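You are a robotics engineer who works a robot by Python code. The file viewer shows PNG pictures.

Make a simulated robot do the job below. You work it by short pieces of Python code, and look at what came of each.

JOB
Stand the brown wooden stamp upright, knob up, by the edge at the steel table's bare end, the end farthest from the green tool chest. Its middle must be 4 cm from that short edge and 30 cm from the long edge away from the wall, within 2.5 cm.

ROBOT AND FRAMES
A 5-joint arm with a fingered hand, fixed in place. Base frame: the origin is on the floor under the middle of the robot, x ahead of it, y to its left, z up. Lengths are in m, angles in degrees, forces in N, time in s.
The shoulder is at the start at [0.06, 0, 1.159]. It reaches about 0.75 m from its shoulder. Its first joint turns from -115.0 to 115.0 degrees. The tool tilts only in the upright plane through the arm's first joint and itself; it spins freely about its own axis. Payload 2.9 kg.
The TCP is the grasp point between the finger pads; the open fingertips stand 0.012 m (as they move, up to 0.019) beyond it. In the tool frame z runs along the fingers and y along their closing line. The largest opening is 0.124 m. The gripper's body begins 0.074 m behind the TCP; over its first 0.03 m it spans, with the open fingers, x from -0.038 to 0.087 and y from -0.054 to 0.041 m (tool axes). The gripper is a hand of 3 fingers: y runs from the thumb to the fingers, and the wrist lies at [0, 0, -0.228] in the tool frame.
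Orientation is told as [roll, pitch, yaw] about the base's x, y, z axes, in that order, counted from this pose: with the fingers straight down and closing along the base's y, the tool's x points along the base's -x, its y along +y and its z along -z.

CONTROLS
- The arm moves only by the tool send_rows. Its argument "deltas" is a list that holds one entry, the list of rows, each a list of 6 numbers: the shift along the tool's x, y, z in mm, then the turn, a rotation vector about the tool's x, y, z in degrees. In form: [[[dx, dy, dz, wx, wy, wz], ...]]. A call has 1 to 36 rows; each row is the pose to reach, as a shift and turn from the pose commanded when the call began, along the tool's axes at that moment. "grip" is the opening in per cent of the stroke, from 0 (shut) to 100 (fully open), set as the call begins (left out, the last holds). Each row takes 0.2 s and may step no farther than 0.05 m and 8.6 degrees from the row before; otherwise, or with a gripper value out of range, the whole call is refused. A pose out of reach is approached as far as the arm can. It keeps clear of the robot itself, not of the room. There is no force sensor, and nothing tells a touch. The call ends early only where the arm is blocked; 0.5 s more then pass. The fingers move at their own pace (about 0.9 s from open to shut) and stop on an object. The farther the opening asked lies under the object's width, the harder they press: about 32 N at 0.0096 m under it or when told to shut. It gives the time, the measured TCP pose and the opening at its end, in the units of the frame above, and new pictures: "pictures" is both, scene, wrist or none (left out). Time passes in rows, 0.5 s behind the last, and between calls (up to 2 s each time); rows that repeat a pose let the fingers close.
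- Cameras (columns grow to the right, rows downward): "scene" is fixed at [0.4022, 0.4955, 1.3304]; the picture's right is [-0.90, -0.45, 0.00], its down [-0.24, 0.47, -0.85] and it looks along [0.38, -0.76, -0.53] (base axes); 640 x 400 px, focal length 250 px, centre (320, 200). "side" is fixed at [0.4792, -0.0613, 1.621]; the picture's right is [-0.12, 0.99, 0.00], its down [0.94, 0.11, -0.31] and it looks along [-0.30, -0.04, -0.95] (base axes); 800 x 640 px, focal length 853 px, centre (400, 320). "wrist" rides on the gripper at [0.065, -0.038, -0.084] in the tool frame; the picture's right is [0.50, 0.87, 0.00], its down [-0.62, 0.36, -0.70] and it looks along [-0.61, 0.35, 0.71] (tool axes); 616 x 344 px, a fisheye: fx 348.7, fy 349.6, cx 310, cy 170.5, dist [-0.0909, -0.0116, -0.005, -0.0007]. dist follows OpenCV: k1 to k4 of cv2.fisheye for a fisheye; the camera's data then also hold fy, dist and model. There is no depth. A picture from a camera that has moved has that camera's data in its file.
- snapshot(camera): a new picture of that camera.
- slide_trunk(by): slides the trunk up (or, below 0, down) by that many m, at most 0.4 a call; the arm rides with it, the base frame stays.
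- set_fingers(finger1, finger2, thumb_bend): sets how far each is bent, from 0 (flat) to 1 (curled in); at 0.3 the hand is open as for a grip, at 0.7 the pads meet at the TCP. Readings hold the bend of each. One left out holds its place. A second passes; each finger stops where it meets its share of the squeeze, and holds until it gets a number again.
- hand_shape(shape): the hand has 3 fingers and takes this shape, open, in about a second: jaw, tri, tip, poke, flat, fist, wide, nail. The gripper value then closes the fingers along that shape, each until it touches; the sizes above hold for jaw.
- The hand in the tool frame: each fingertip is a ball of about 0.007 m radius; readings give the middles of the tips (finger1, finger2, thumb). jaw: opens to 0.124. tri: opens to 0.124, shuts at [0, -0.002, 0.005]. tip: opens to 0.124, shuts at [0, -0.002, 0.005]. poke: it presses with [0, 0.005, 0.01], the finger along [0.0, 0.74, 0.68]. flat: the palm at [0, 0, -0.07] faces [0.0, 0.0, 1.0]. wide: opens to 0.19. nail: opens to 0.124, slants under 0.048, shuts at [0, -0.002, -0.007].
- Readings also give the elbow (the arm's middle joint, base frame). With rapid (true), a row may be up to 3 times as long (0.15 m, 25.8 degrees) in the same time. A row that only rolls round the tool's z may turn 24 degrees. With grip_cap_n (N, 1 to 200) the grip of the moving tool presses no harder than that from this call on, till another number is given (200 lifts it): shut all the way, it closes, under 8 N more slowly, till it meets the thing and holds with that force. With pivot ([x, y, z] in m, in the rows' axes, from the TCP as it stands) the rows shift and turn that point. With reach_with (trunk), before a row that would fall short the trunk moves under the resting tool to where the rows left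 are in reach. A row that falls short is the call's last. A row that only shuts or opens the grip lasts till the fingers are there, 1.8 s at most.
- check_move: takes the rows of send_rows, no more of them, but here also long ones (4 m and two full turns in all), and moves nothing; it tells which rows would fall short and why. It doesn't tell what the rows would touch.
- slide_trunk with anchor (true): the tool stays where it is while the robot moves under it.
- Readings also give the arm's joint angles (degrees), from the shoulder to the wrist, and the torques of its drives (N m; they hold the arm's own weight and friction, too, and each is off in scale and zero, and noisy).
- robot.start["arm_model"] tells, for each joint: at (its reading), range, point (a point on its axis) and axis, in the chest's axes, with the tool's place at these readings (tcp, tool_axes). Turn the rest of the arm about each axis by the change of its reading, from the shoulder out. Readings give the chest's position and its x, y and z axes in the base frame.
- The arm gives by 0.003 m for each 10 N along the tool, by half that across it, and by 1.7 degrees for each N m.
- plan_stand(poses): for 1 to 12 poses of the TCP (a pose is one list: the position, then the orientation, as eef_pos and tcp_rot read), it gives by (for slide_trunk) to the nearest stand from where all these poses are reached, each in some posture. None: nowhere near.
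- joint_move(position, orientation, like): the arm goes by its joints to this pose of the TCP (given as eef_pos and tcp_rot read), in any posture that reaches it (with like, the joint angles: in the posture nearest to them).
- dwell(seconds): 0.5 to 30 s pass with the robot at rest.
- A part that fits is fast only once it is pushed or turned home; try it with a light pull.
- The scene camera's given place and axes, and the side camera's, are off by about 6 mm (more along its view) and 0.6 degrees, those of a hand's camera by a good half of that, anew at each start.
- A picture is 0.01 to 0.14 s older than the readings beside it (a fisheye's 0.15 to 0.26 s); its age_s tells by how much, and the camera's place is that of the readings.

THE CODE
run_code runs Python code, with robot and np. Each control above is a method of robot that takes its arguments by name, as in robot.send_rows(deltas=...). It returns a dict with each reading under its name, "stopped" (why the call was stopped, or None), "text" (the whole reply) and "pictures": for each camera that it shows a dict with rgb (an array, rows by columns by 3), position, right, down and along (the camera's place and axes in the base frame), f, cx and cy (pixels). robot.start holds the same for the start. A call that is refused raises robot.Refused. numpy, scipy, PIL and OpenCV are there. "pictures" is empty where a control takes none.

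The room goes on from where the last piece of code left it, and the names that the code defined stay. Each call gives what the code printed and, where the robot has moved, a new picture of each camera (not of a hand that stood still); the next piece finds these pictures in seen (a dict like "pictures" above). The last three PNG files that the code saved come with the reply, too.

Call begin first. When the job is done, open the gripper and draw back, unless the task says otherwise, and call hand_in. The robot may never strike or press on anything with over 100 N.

Request:
begin()

```text
The code runs in /workdir/runs/start0.
time_s: 0.0
eef_pos: [0.2615, -0.2769, 1.0368]
tcp_rot: [0.0, 0.0, -0.1]
opening: 0.1238
shape: jaw
bend: [0.3, 0.3, 0.3]
fingertips: [[0.059, 0.0339, 0.0047], [-0.059, 0.0338, 0.0051], [0.0, -0.069, 0.0051]]
joint angles: [54.2, 26.8, 0.0, 109.5, 0.0, 43.7, -144.3]
joint torques: [0.11, -6.27, -0.3, -3.18, -0.1, 0.06, 0.09]
elbow: [0.1564, -0.1319, 1.406]
trunk travel left (down, up): [-0.7, 0.29]
chest position: [0.0001, -0.0003, 1.1594]
chest axes: [[1.0, 0.0004, 0.0001], [-0.0004, 1.0, 0.0001], [-0.0001, -0.0001, 1.0]]
at 0 s; pictures: scene, wrist, side
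```

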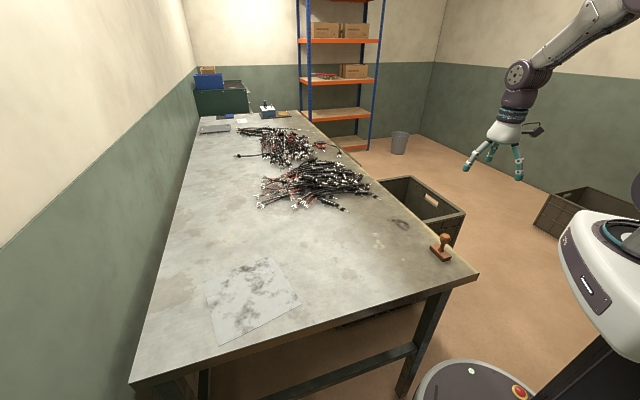

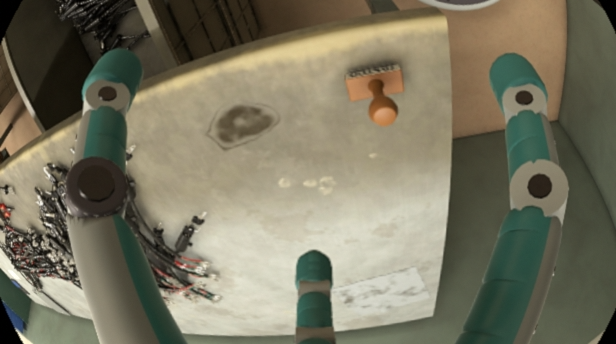

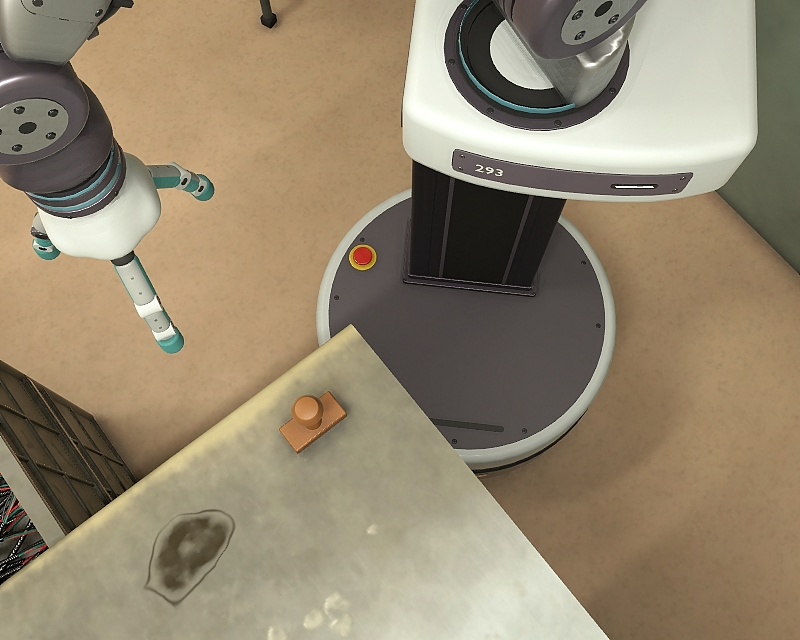

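```python
import numpy as np, cv2, os
from PIL import Image
s=robot.start
for k,v in s.items():
    if k!='pictures': print(k, v if k!='text' else '')
for c,p in s['pictures'].items():
    print(c,{k:(v if k!='rgb' else v.shape) for k,v in p.items()})
def crop(p,x0,y0,x1,y1,z,name):
    im=Image.fromarray(p['rgb']).crop((x0,y0,x1,y1)).resize(((x1-x0)*z,(y1-y0)*z),Image.BICUBIC); im.save(name)
P=s['pictures']
crop(P['side'],250,300,410,480,6,'a.png')
crop(P['scene'],400,210,500,310,8,'b.png')
crop(P['wrist'],320,0,480,150,6,'c.png')
```

```text
stopped None
text 
time_s 0.0
eef_pos [0.2615, -0.2769, 1.0368]
tcp_rot [0.0, 0.0, -0.1]
opening 0.1238
shape jaw
bend [0.3, 0.3, 0.3]
fingertips [[0.059, 0.0339, 0.0047], [-0.059, 0.0338, 0.0051], [0.0, -0.069, 0.0051]]
joint angles [54.2, 26.8, 0.0, 109.5, 0.0, 43.7, -144.3]
joint torques [0.11, -6.27, -0.3, -3.18, -0.1, 0.06, 0.09]
elbow [0.1564, -0.1319, 1.406]
trunk travel left (down, up) [-0.7, 0.29]
chest position [0.0001, -0.0003, 1.1594]
chest axes [[1.0, 0.0004, 0.0001], [-0.0004, 1.0, 0.0001], [-0.0001, -0.0001, 1.0]]
arm_model {'at': [54.23, 26.8, 0.0, 109.52, 0.0, 43.68, -144.25], 'range': [[-112.0, 112.0], [-18.0, 155.0], [0.0, 0.0], [2.0, 147.0], [0.0, 0.0], [-115.0, 115.0], [-172.0, 172.0]], 'point': [[0.0601, 0.0001, -0.0999], [0.0601, 0.0001, 0.0001], [0.0833, -0.0322, 0.0788], [0.1547, -0.1313, 0.2475], [0.1979, -0.1912, 0.2179], [0.2599, -0.2774, 0.1066], [0.2599, -0.2774, 0.0366]], 'axis': [[-0.0001, -0.0001, -1.0], [0.8114, 0.5845, -0.0001], [0.0, 0.0, 0.0], [0.8114, 0.5845, -0.0001], [0.0, 0.0, 0.0], [0.8114, 0.5845, -0.0001], [-0.0001, 0.0, -1.0]], 'slides': [False, False, False, False, False, False, False], 'tcp': [0.2599, -0.2774, -0.1215], 'tool_axes': [[-1.0, -0.0004, 0.0001], [-0.0004, 1.0, 0.0], [-0.0001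, 0.0, -1.0]]}
scene {'position': array([0.4022, 0.4955, 1.3304]), 'right': array([-0.895 , -0.4461,  0.    ]), 'down': array([-0.236 ,  0.4736, -0.8485]), 'along': array([ 0.3785, -0.7594, -0.5292]), 'f': 249.7, 'cx': 320.0, 'cy': 200.0, 'age_s': 0.057, 'rgb': (400, 640, 3)}
wrist {'position': array([ 0.1954, -0.3164,  1.1198]), 'right': array([-4.999e-01,  8.660e-01,  5.000e-04]), 'down': array([0.6176, 0.3561, 0.7014]), 'along': array([ 0.6073,  0.351 , -0.7128]), 'f': 348.7, 'cx': 310.0, 'cy': 170.5, 'fy': 349.6, 'dist': array([-0.0909, -0.0116, -0.005 , -0.0007]), 'model': 'fisheye', 'age_s': 0.201, 'rgb': (344, 616, 3)}
side {'position': array([ 0.4792, -0.0613,  1.621 ]), 'right': array([-0.1191,  0.9929,  0.    ]), 'down': array([ 0.945 ,  0.1133, -0.3068]), 'along': array([-0.3046, -0.0365, -0.9518]), 'f': 853.2, 'cx': 400.0, 'cy': 320.0, 'age_s': 0.05, 'rgb': (640, 800, 3)}
at 0 s; pictures: a.png, b.png, c.png
```

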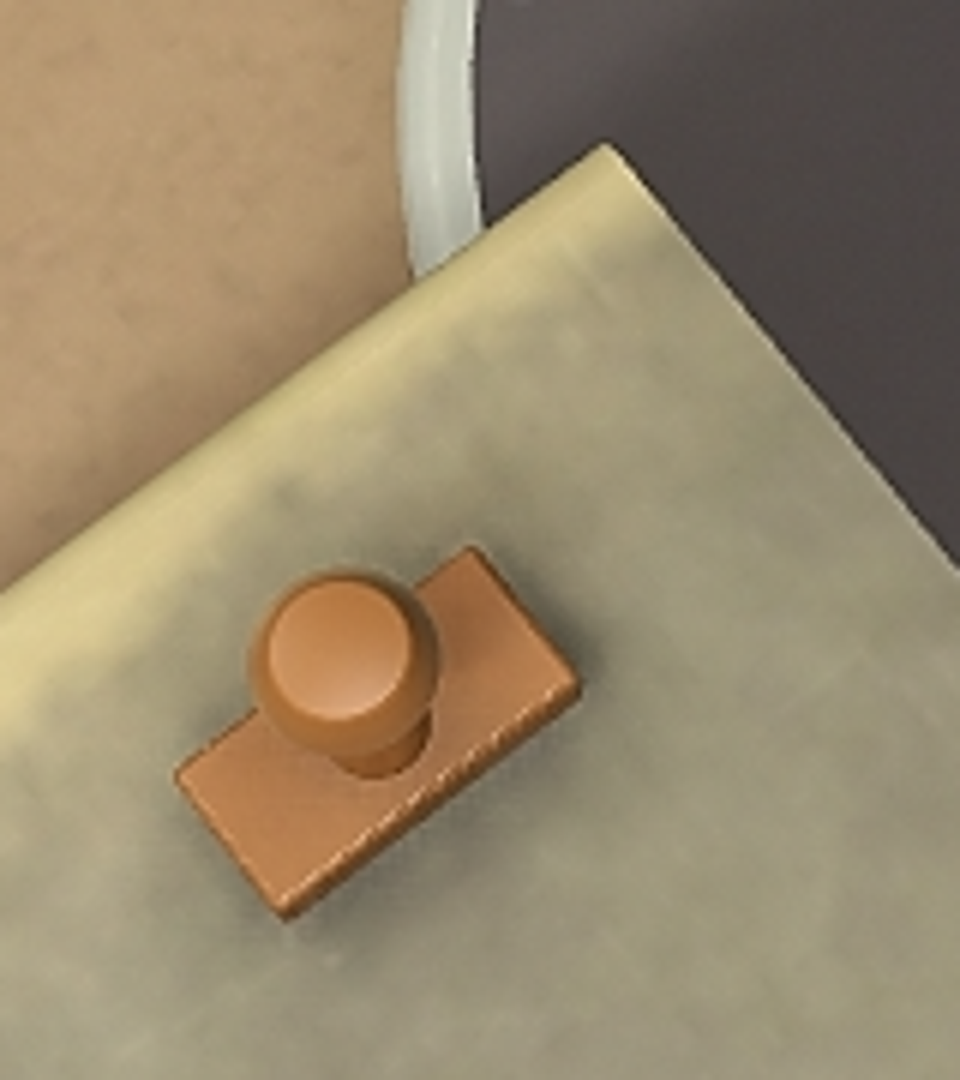

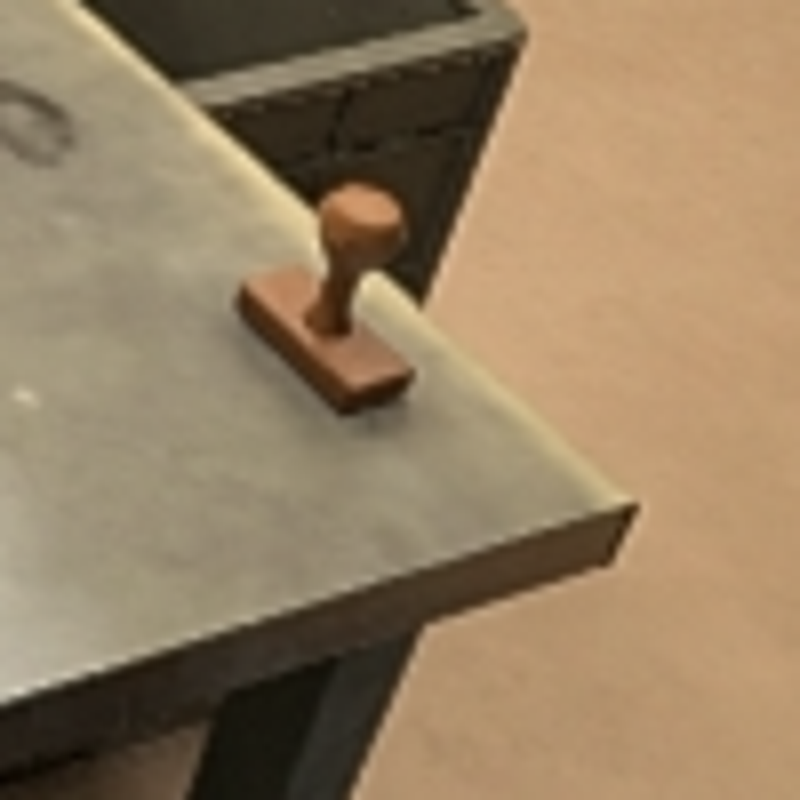

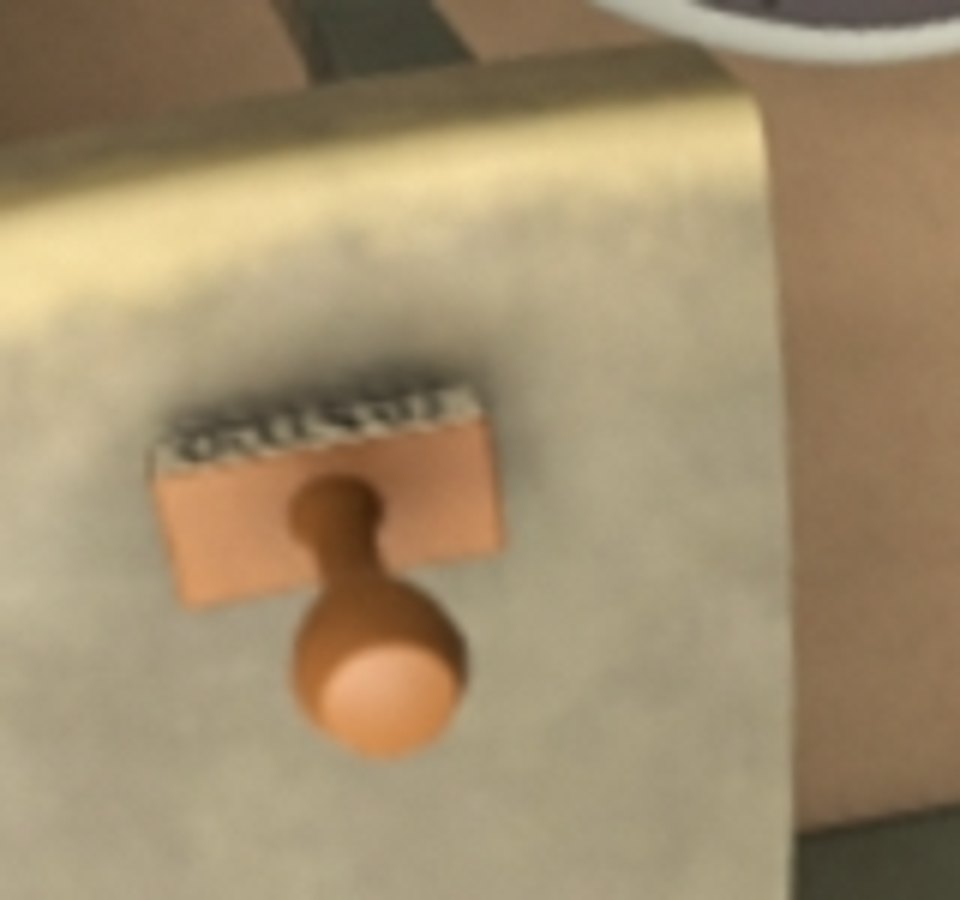

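```python
def ray(p,u,v):
    if p.get('model')=='fisheye':
        K=np.array([[p['f'],0,p['cx']],[0,p['fy'],p['cy']],[0,0,1]])
        x,y=cv2.fisheye.undistortPoints(np.array([[[u,v]]],float),K,np.array(p['dist'],float))[0,0]
    else:
        x=(u-p['cx'])/p['f']; y=(v-p['cy'])/p['f']
    d=np.array(p['along'])+x*np.array(p['right'])+y*np.array(p['down'])
    return np.array(p['position'],float), d/np.linalg.norm(d)
def proj(p,X):
    d=np.array(X,float)-p['position']; x,y,z=d@p['right'],d@p['down'],d@p['along']
    if p.get('model')=='fisheye':
        r=np.hypot(x,y); th=np.arctan2(r,z); k=p['dist']
        td=th*(1+k[0]*th**2+k[1]*th**4+k[2]*th**6+k[3]*th**8)
        return np.array([p['cx']+p['f']*td*x/r,p['cy']+p['fy']*td*y/r])
    return np.array([p['cx']+p['f']*x/z,p['cy']+p['f']*y/z])
def tri(rs):
    A=np.zeros((3,3));b=np.zeros(3)
    for o,d in rs:
        M=np.eye(3)-np.outer(d,d);A+=M;b+=M@o
    X=np.linalg.solve(A,b)
    return X,[np.linalg.norm(np.cross(X-o,d)) for o,d in rs]
def onz(p,u,v,z):
    o,d=ray(p,u,v); return o+d*(z-o[2])/d[2]
np.set_printoptions(precision=4,suppress=True)
def S(u,v): return ray(P['side'],250+u/6,300+v/6)
def C(u,v): return ray(P['scene'],400+u/8,210+v/8)
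def W(u,v): return ray(P['wrist'],320+u/6,v/6)
print('corner',tri([S(607,143),C(637,505),W(757,97)]))
print('knob',tri([S(339,648),C(363,203),W(387,700)]))
print('b1',tri([S(473,547),C(415,372),W(487,415)]))
print('b2',tri([S(580,680),C(347,392),W(503,547)]))
print('b3',tri([S(283,908),C(241,286),W(188,608)]))
print('b4',tri([S(175,775),C(302,265),W(155,475)]))
crop(P['scene'],100,230,500,400,3,'a.png')
crop(P['scene'],150,60,400,220,4,'b.png')
```

```text
corner (array([ 0.2163, -0.1418,  0.7823]), [np.float64(0.004558501794511512), np.float64(0.0011227253370386383), np.float64(0.005436088574607526)])
knob (array([ 0.3259, -0.1645,  0.8601]), [np.float64(0.00314128168201268), np.float64(0.0023354432166838917), np.float64(0.004560529464378782)])
b1 (array([ 0.294 , -0.1528,  0.8017]), [np.float64(0.004218499933116954), np.float64(0.0016148458422203472), np.float64(0.004675035790911201)])
b2 (array([ 0.3146, -0.1324,  0.8006]), [np.float64(0.003278611664283436), np.float64(0.0017832082841209732), np.float64(0.0045459999040085046)])
b3 (array([ 0.3566, -0.1745,  0.8007]), [np.float64(0.003773564050782956), np.float64(0.0016446272139091684), np.float64(0.00391670888200072)])
b4 (array([ 0.3367, -0.1955,  0.8017]), [np.float64(0.004572286424393741), np.float64(0.0023271337478498774), np.float64(0.004796428080995772)])
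at 0 s; pictures: a.png, b.png
```

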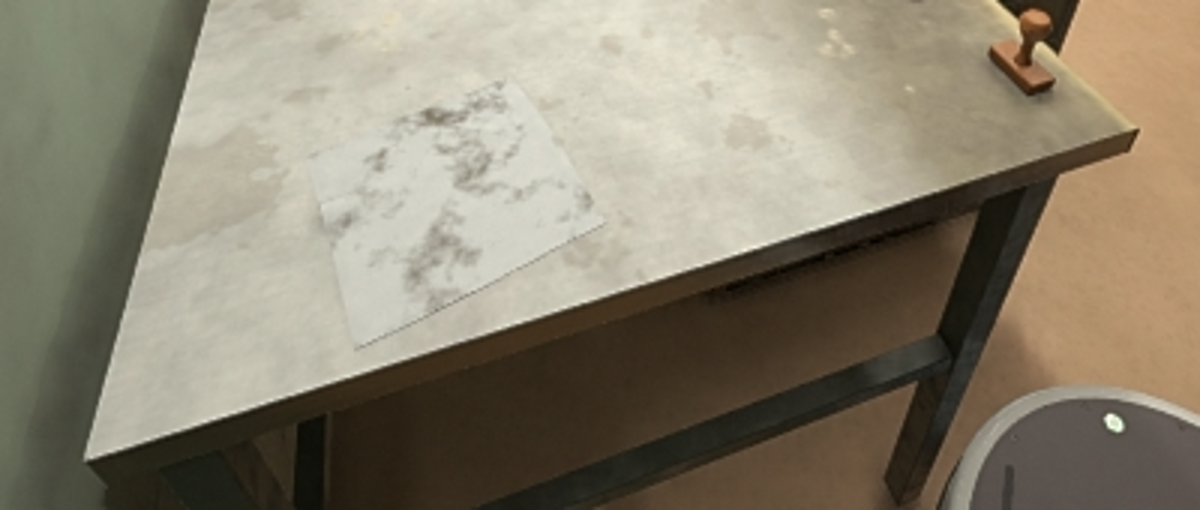

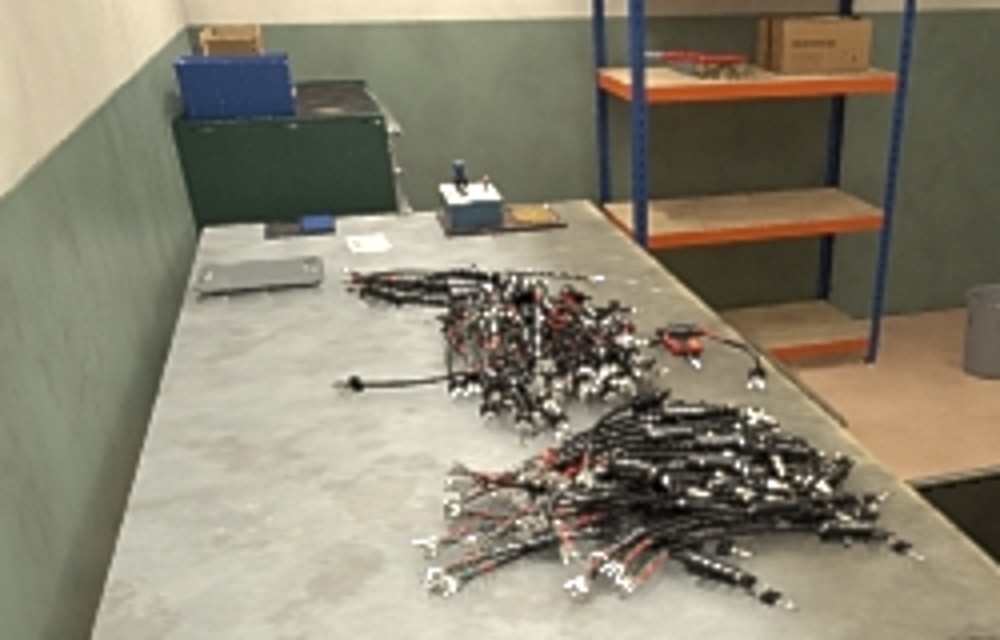

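```python
zt=0.782
for nm,c,pts in [('short','side',[(351.2,323.8),(410,395),(610,639)]),('long','side',[(351.2,323.8),(250,399),(0,586)]),
  ('short','scene',[(479.6,273.1),(400,298),(128.3,383.3)]),('long','scene',[(479.6,273.1),(376,180.5),(297.5,110)]),('wall','scene',[(128.3,383.3),(200.5,116.5)]),
  ('short','wrist',[(446.2,16.2),(452,130),(433,316)])]:
    X=np.array([onz(P[c],u,v,zt) for u,v in pts]); d=X[-1]-X[0]
    print(nm,c,X[:,:2].round(4).tolist(),np.degrees(np.arctan2(d[1],d[0])),np.linalg.norm(d))
for c in P:
    print(c,[onz(P[c],*uv,zt) for uv in {'side':[(351.2,323.8)],'scene':[(479.6,273.1)],'wrist':[(446.2,16.2)]}[c]])
```

```text
short side [[0.2208, -0.143], [0.2881, -0.0741], [0.4945, 0.1356]] 45.50341104728855 0.39049295095158043
long side [[0.2208, -0.143], [0.3113, -0.233], [0.5159, -0.4351]] -44.70551964683538 0.41527137455008944
short scene [[0.217, -0.1434], [0.4016, 0.0398], [0.827, 0.4625]] 44.80666870069679 0.8597853076420026
long scene [[0.217, -0.1434], [0.6346, -0.5664], [1.7383, -1.6893]] -45.45967336842093 2.168925616251542
wall scene [[0.827, 0.4625], [2.3811, -1.078]] -44.74809026193404 2.1882559941794657
short wrist [[0.2113, -0.1394], [0.3256, -0.0257], [0.826, 0.4714]] 44.81980262979689 0.8665470078535407
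scene [array([ 0.217 , -0.1434,  0.782 ])]
wrist [array([ 0.2113, -0.1394,  0.782 ])]
side [array([ 0.2208, -0.143 ,  0.782 ])]
at 0 s; pictures: none, as the robot has not moved
```

```python
from scipy.spatial.transform import Rotation as Rot
R0=np.diag([-1.,1,-1])
def Rof(rpy): return Rot.from_euler('xyz',rpy,degrees=True).as_matrix()@R0
last=dict(robot.start)
cmd={'p':np.array(last['eef_pos']),'R':Rof(last['tcp_rot'])}
def rows_to(p,rpy,step=0.02,astep=6,hold=1):
    p=np.array(p,float);R=Rof(rpy)
    dp=cmd['R'].T@(p-cmd['p']); rv=Rot.from_matrix(cmd['R'].T@R).as_rotvec(degrees=True)
    n=int(max(1,np.ceil(np.linalg.norm(dp)/step),np.ceil(np.linalg.norm(rv)/astep)))
    rows=[list(np.r_[dp*1000*i/n,rv*i/n]) for i in range(1,n+1)]
    return rows+[rows[-1]]*hold,p,R
def show(r):
    for k in ['stopped','time_s','eef_pos','tcp_rot','opening','bend','fingertips','joint angles','joint torques']: print(k,r.get(k))
def go(p,rpy=(0,0,0),step=0.02,hold=1,pictures='none',**kw):
    global last
    rows,p,R=rows_to(p,rpy,step,hold=hold)
    r=robot.send_rows(deltas=[[[float(x) for x in q] for q in rows]],pictures=pictures,**kw)
    last=r
    if r['stopped']:
        print('STOP',r['text']); cmd['p']=np.array(r['eef_pos']);cmd['R']=Rof(r['tcp_rot'])
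    else: cmd['p']=p;cmd['R']=R
    return r
print(robot.plan_stand(poses=[[0.326,-0.1645,0.845,0,0,0],[0.456,0.042,0.845,0,0,0],[0.326,-0.1645,0.97,0,0,0],[0.456,0.042,1.0,0,0,0]])['text'])
rows,_,_=rows_to([0.326,-0.1645,0.95],[0,0,0])
print(robot.check_move(deltas=[[[float(x) for x in q] for q in rows]])['text'])
r=go([0.326,-0.1645,0.95]);show(r)
```

```text
by: 0.0
every row is in reach
fingertips at the last pose, as now bent (base frame): [[0.265, -0.131, 0.946], [0.383, -0.131, 0.946], [0.324, -0.234, 0.946]]
stopped None
time_s 2.1
eef_pos [0.3245, -0.165, 0.9492]
tcp_rot [0.0, 0.0, -0.1]
opening 0.1238
bend [0.3, 0.3, 0.3]
fingertips [[0.059, 0.0339, 0.0047], [-0.059, 0.0338, 0.0051], [0.0, -0.069, 0.0051]]
joint angles [32.1, 36.0, 0.0, 122.9, 0.0, 21.1, -122.2]
joint torques [0.5, -6.74, -0.34, -2.26, -0.1, 0.11, 0.09]
at 2 s; pictures: scene, wrist, side
```

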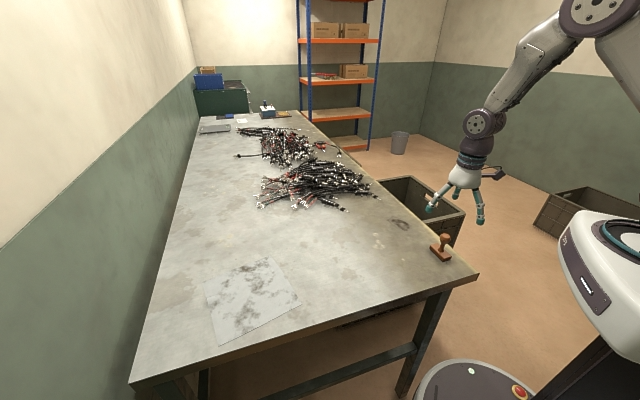

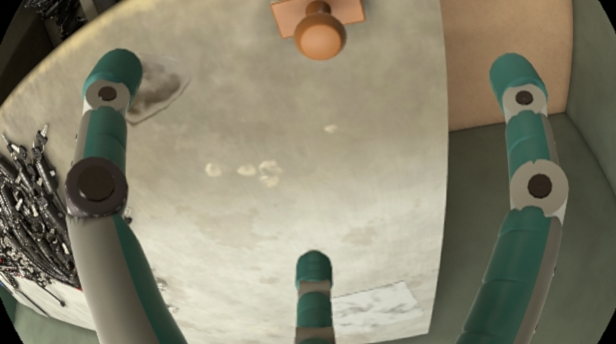

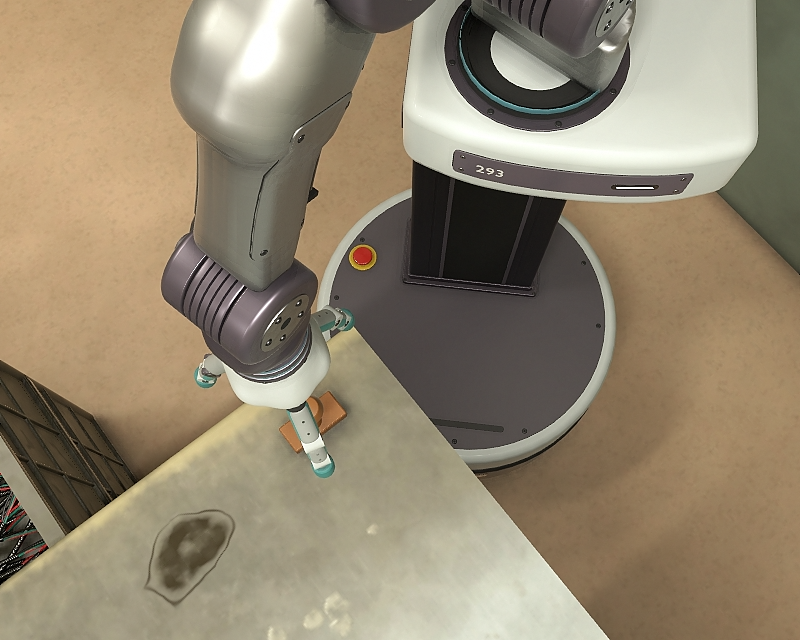

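```python
P1=dict(seen)
crop(P1['wrist'],250,0,390,90,7,'a.png')
r=go([0.326,-0.1645,0.895]);show(r)
P2={'wrist':robot.snapshot(camera='wrist')['pictures']['wrist']}
print(P1['wrist']['position'],P2['wrist']['position'])
for p in (P1['wrist'],P2['wrist']): print(proj(p,[0.3259,-0.1645,0.8601]))
crop(P2['wrist'],230,0,400,170,6,'b.png')
```

```text
stopped None
time_s 3.4
eef_pos [0.3243, -0.1649, 0.8947]
tcp_rot [0.0, 0.1, -0.1]
opening 0.1238
bend [0.3, 0.3, 0.3]
fingertips [[0.059, 0.0339, 0.0047], [-0.059, 0.0338, 0.0051], [0.0, -0.069, 0.0051]]
joint angles [32.0, 46.3, 0.0, 122.4, 0.0, 11.3, -122.0]
joint torques [0.02, -7.36, -0.16, -1.59, -0.11, -0.03, 0.11]
[ 0.2593 -0.2035  1.0335] [ 0.2595 -0.2032  0.9779]
[311.136   46.7221]
[310.5851 101.3723]
at 3 s; pictures: scene, wrist, side, a.png, b.png
```

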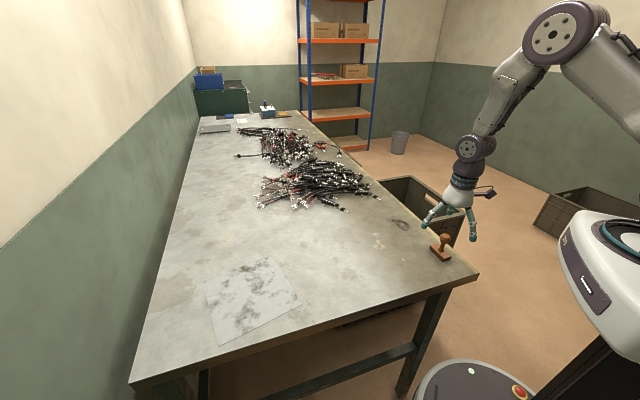

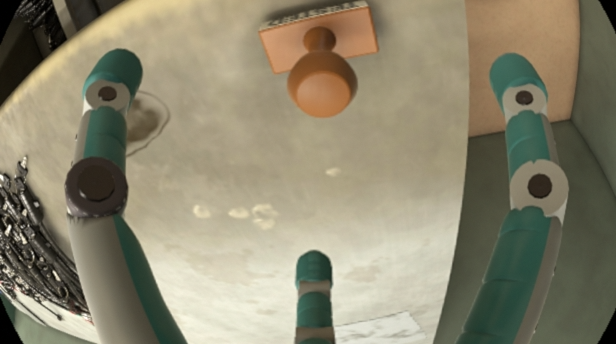

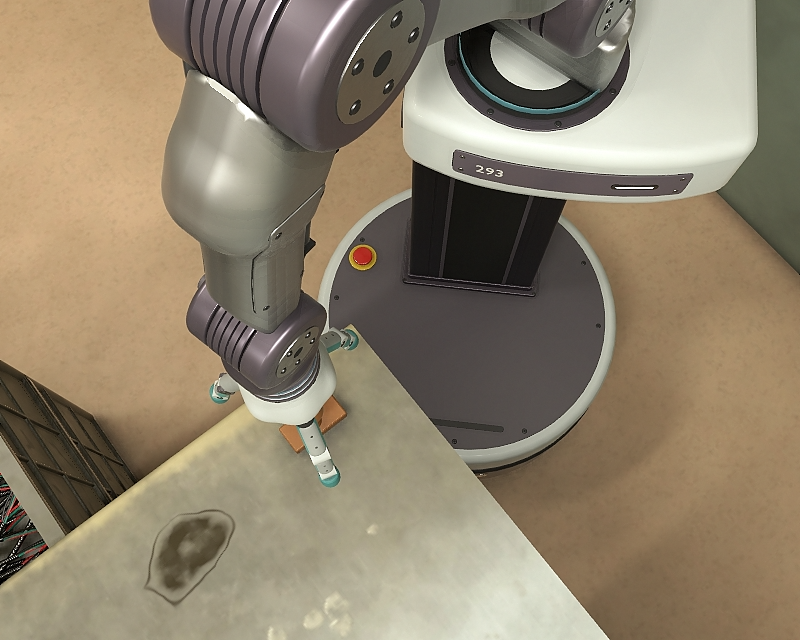

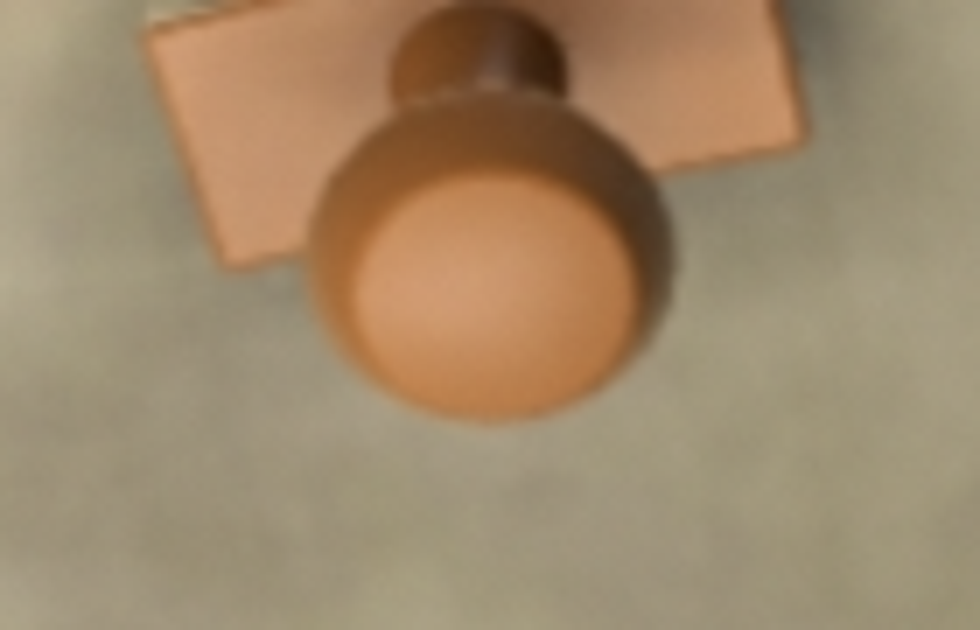

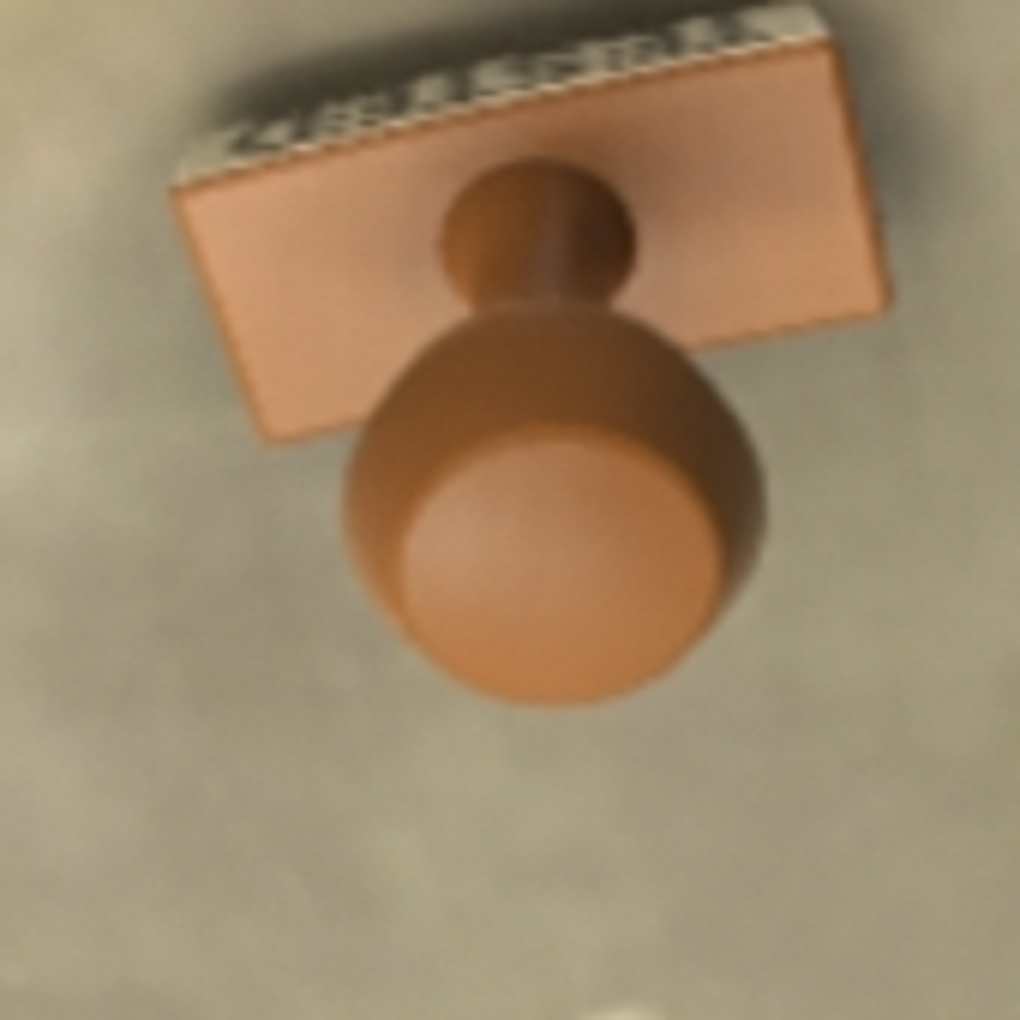

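```python
w0,w1,w2=P['wrist'],P1['wrist'],P2['wrist']
k=[ray(w0,384.5,116.7),ray(w1,250+495/7,297/7),ray(w2,230+561/6,568/6)]
print('knob',tri(k))
print('b2',tri([W(503,547),ray(w1,250+805/7,143/7),ray(w2,230+888/6,310/6)]))
print('b3',tri([W(188,608),ray(w1,250+228/7,270/7),ray(w2,230+268/6,443/6)]))
print('b4',tri([W(155,475),ray(w1,250+145/7,40/7),ray(w2,230+175/6,192/6)]))
print('b1',tri([W(487,415),ray(w2,230+835/6,42/6)]))
tips=np.array(last['eef_pos'])+(Rof(last['tcp_rot'])@np.array(last['fingertips']).T).T
print(tips)
for c in ['wrist','side','scene']:
    p=seen[c]; im=p['rgb'].copy(); z=2 if c!='scene' else 3
    im=cv2.resize(im,None,fx=z,fy=z,interpolation=cv2.INTER_CUBIC)
    for t in tips:
        uv=proj(p,t); d=np.linalg.norm(t-p['position'])
        cv2.circle(im,tuple(int(round(x)) for x in uv*z),int(0.007/d*p['f']*z),(255,0,0),1)
        print(c,uv)
    if c=='side': im=im[560:1040,360:780]; im=cv2.resize(im,None,fx=2,fy=2)
    if c=='scene': im=im[540:840,1200:1500]; im=cv2.resize(im,None,fx=3,fy=3)
    Image.fromarray(im).save(c+'_o.png')
```

```text
knob (array([ 0.3235, -0.16  ,  0.8544]), [np.float64(0.0005162482479226113), np.float64(0.0004213906812852522), np.float64(0.0002673773953938971)])
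b2 (array([ 0.3115, -0.1282,  0.7964]), [np.float64(0.0004289398814983244), np.float64(0.0002476745968570063), np.float64(0.0002879779375542177)])
b3 (array([ 0.3536, -0.1723,  0.799 ]), [np.float64(1.3094058144103698e-05), np.float64(0.0001535294969992243), np.float64(0.00015037454625592317)])
b4 (array([ 0.3348, -0.192 ,  0.796 ]), [np.float64(0.0004372759426129966), np.float64(0.0003964617675376683), np.float64(0.00031843662253323423)])
b1 (array([ 0.2911, -0.148 ,  0.7957]), [np.float64(0.0002787119259874624), np.float64(0.0002787119259875452)])
[[ 0.2654 -0.1309  0.8901]
 [ 0.3833 -0.1312  0.8895]
 [ 0.3242 -0.2339  0.8896]]
wrist [497.9005  69.096 ]
wrist [310.6318 254.4382]
wrist [123.8728  66.3822]
side [351.2304 335.946 ]
side [332.0351 467.585 ]
side [225.9721 386.3915]
scene [472.777  241.5195]
scene [425.4278 229.0732]
scene [450.2549 215.4867]
at 3 s; pictures: wrist_o.png, side_o.png, scene_o.png
```

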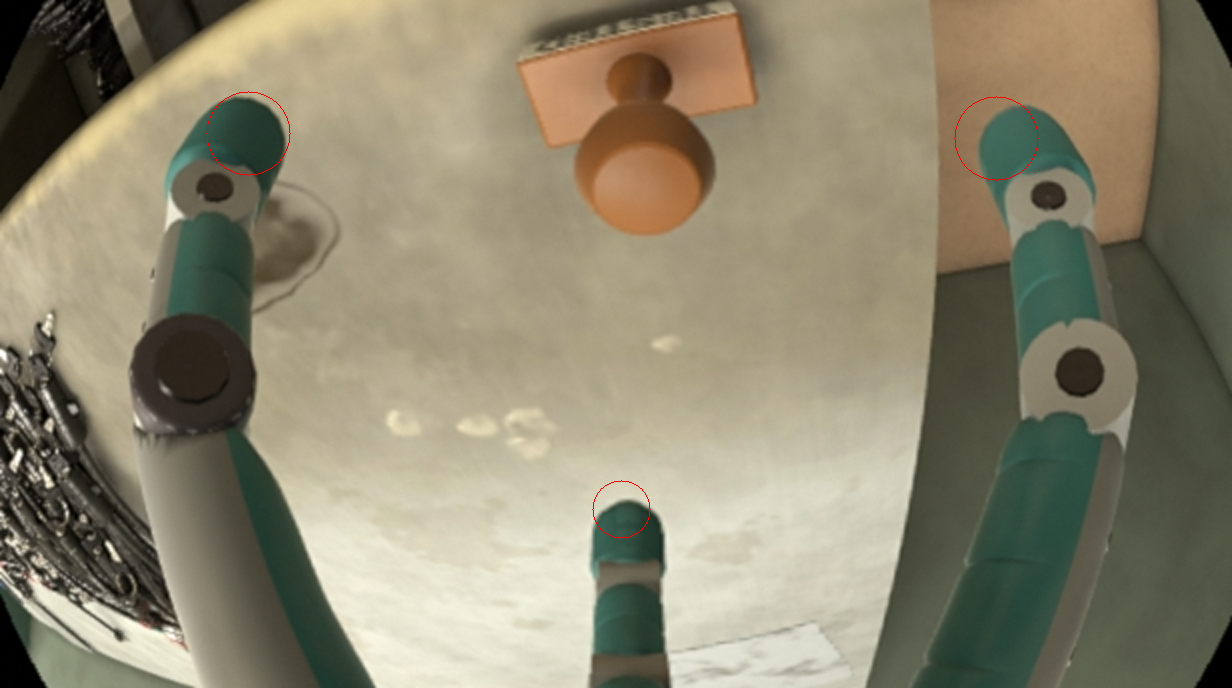

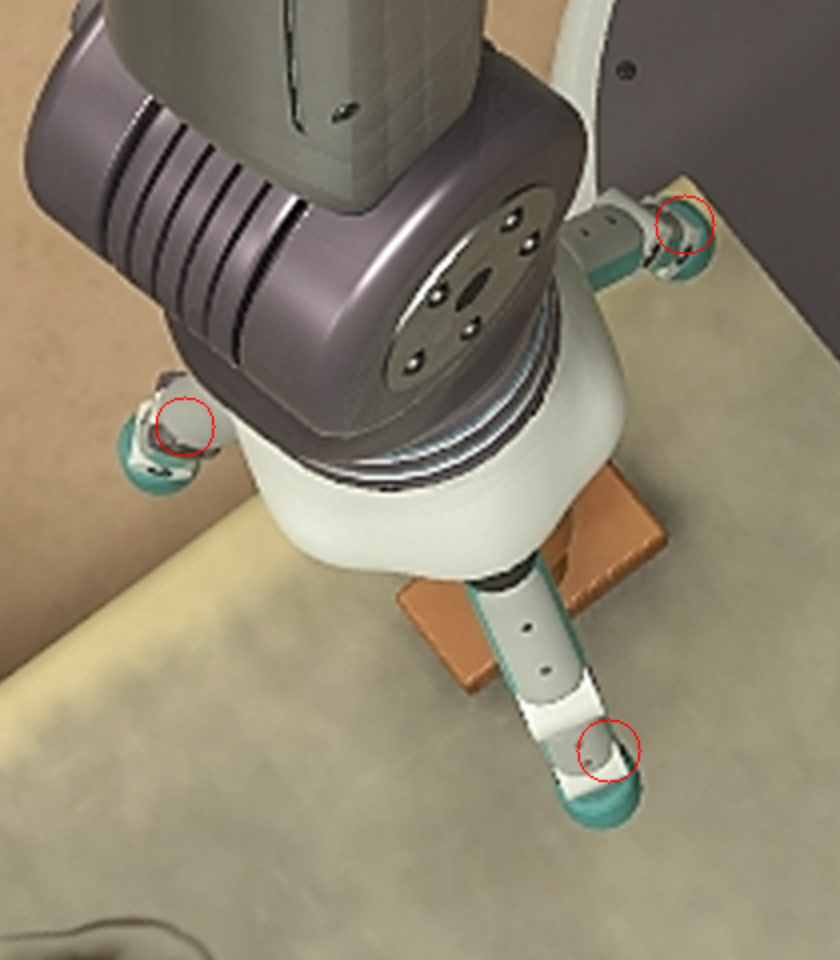

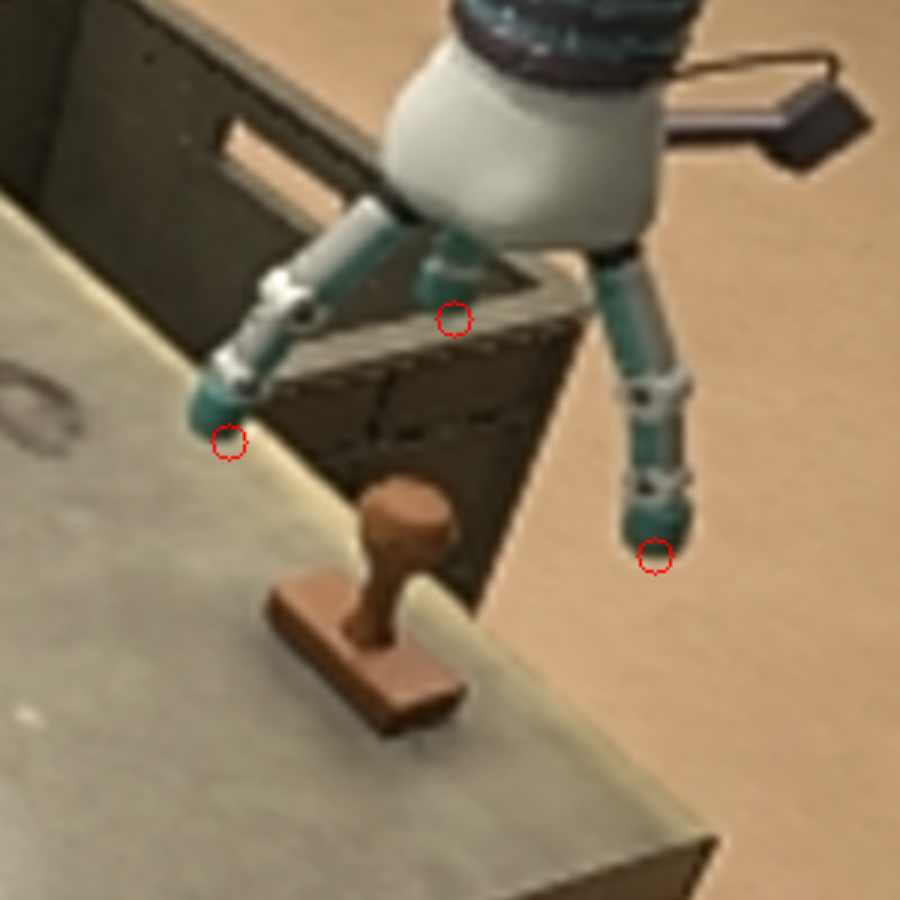

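```python
r=go([0.326,-0.1645,0.895],grip=24,hold=5);show(r)
p=robot.snapshot(camera='wrist')['pictures']['wrist']; w3=p
tips=np.array(last['eef_pos'])+(Rof(last['tcp_rot'])@np.array(last['fingertips']).T).T
im=cv2.resize(p['rgb'],None,fx=2,fy=2,interpolation=cv2.INTER_CUBIC)
for t in tips:
    uv=proj(p,t); d=np.linalg.norm(t-p['position'])
    cv2.circle(im,tuple(int(round(x)) for x in uv*2),int(0.007/d*p['f']*2),(255,0,0),1)
Image.fromarray(im).save('a.png')
crop(robot.snapshot(camera='scene')['pictures']['scene'],400,180,500,280,9,'b.png')
```

```text
stopped None
time_s 6.5
eef_pos [0.3243, -0.1649, 0.8949]
tcp_rot [0.0, 0.0, -0.1]
opening 0.0304
bend [0.61, 0.61, 0.6]
fingertips [[0.0176, 0.0112, 0.0042], [-0.018, 0.0092, 0.0038], [0.0002, -0.0209, 0.0051]]
joint angles [32.0, 46.2, 0.0, 122.5, 0.0, 11.3, -122.0]
joint torques [0.03, -6.99, -0.23, -1.83, -0.13, 0.07, 0.05]
at 7 s; pictures: scene, wrist, side, a.png, b.png
```

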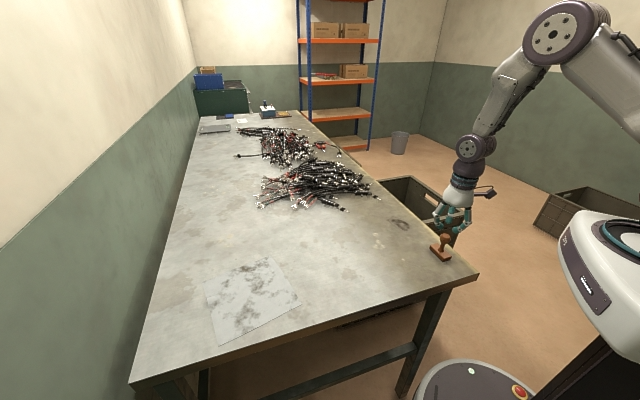

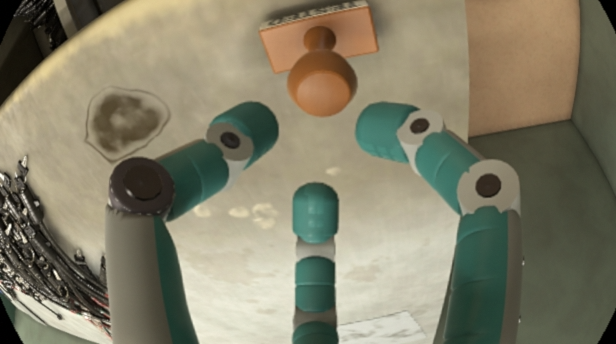

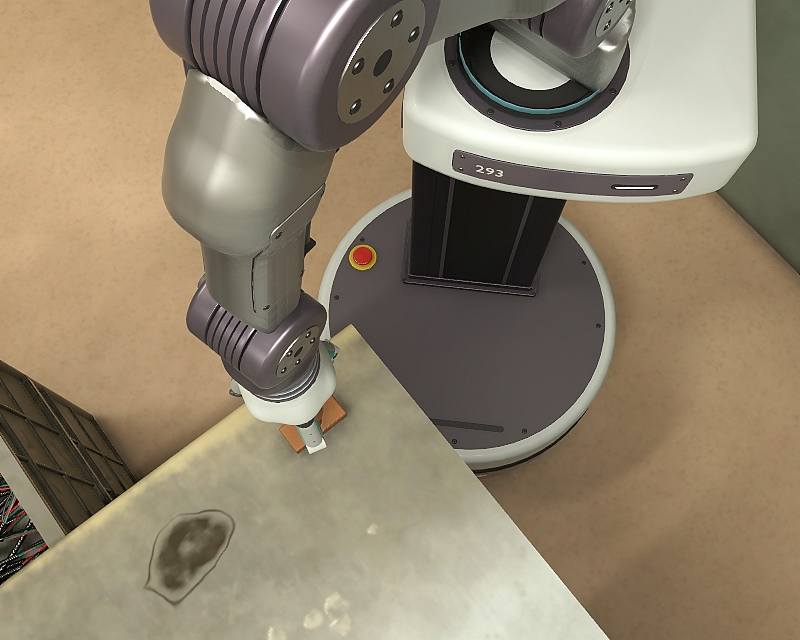

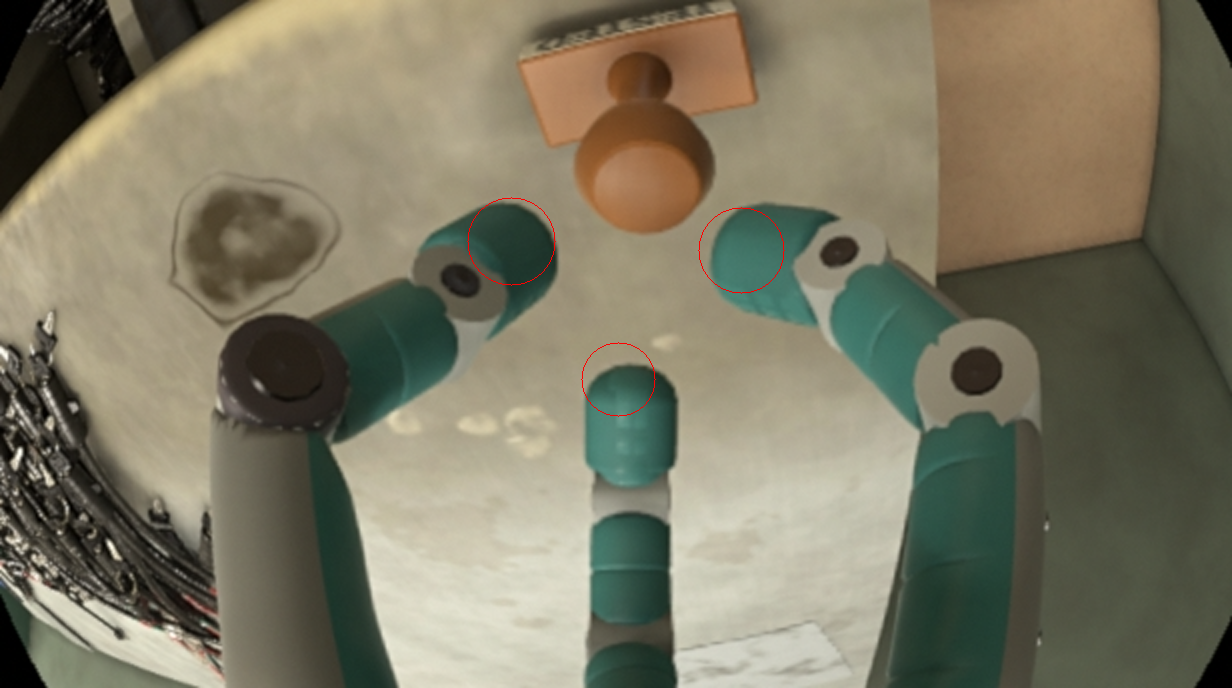

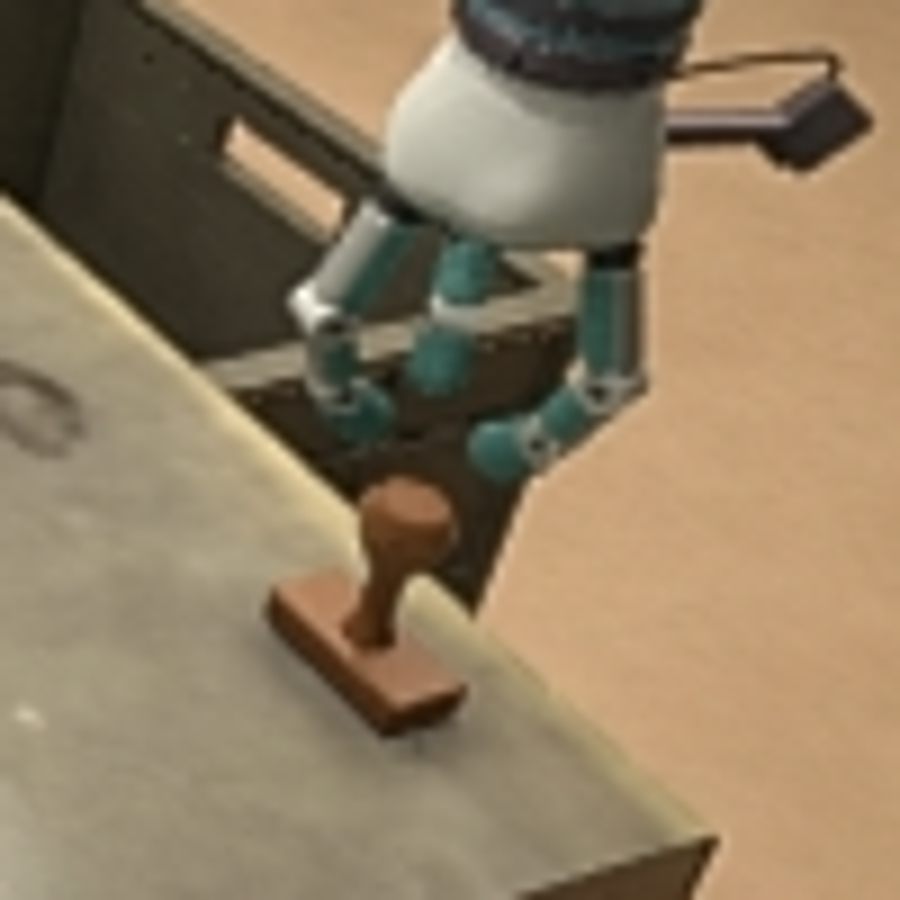

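```python
gx,gy=0.3249,-0.1618
r=go([gx,gy,0.895],grip=50,hold=4)
r=go([gx,gy,0.848],step=0.01);show(r)
def views():
    global V
    V={c:robot.snapshot(camera=c)['pictures'][c] for c in ['wrist','scene']}
    crop(V['wrist'],130,0,490,290,3,'a.png')
    uv=proj(V['scene'],np.array(last['eef_pos'])).astype(int)
    crop(V['scene'],uv[0]-50,uv[1]-50,uv[0]+50,uv[1]+50,9,'b.png')
views()
```

```text
stopped None
time_s 9.0
eef_pos [0.3238, -0.1625, 0.8485]
tcp_rot [0.0, 0.1, 0.0]
opening 0.0617
bend [0.5, 0.5, 0.5]
fingertips [[0.0324, 0.0188, 0.0054], [-0.0314, 0.0187, 0.0048], [-0.0005, -0.037, 0.0051]]
joint angles [31.6, 55.0, 0.0, 120.6, 0.0, 4.5, -121.6]
joint torques [-0.16, -7.39, -0.37, -1.16, -0.12, -0.05, 0.14]
at 9 s; pictures: scene, wrist, side, a.png, b.png
```

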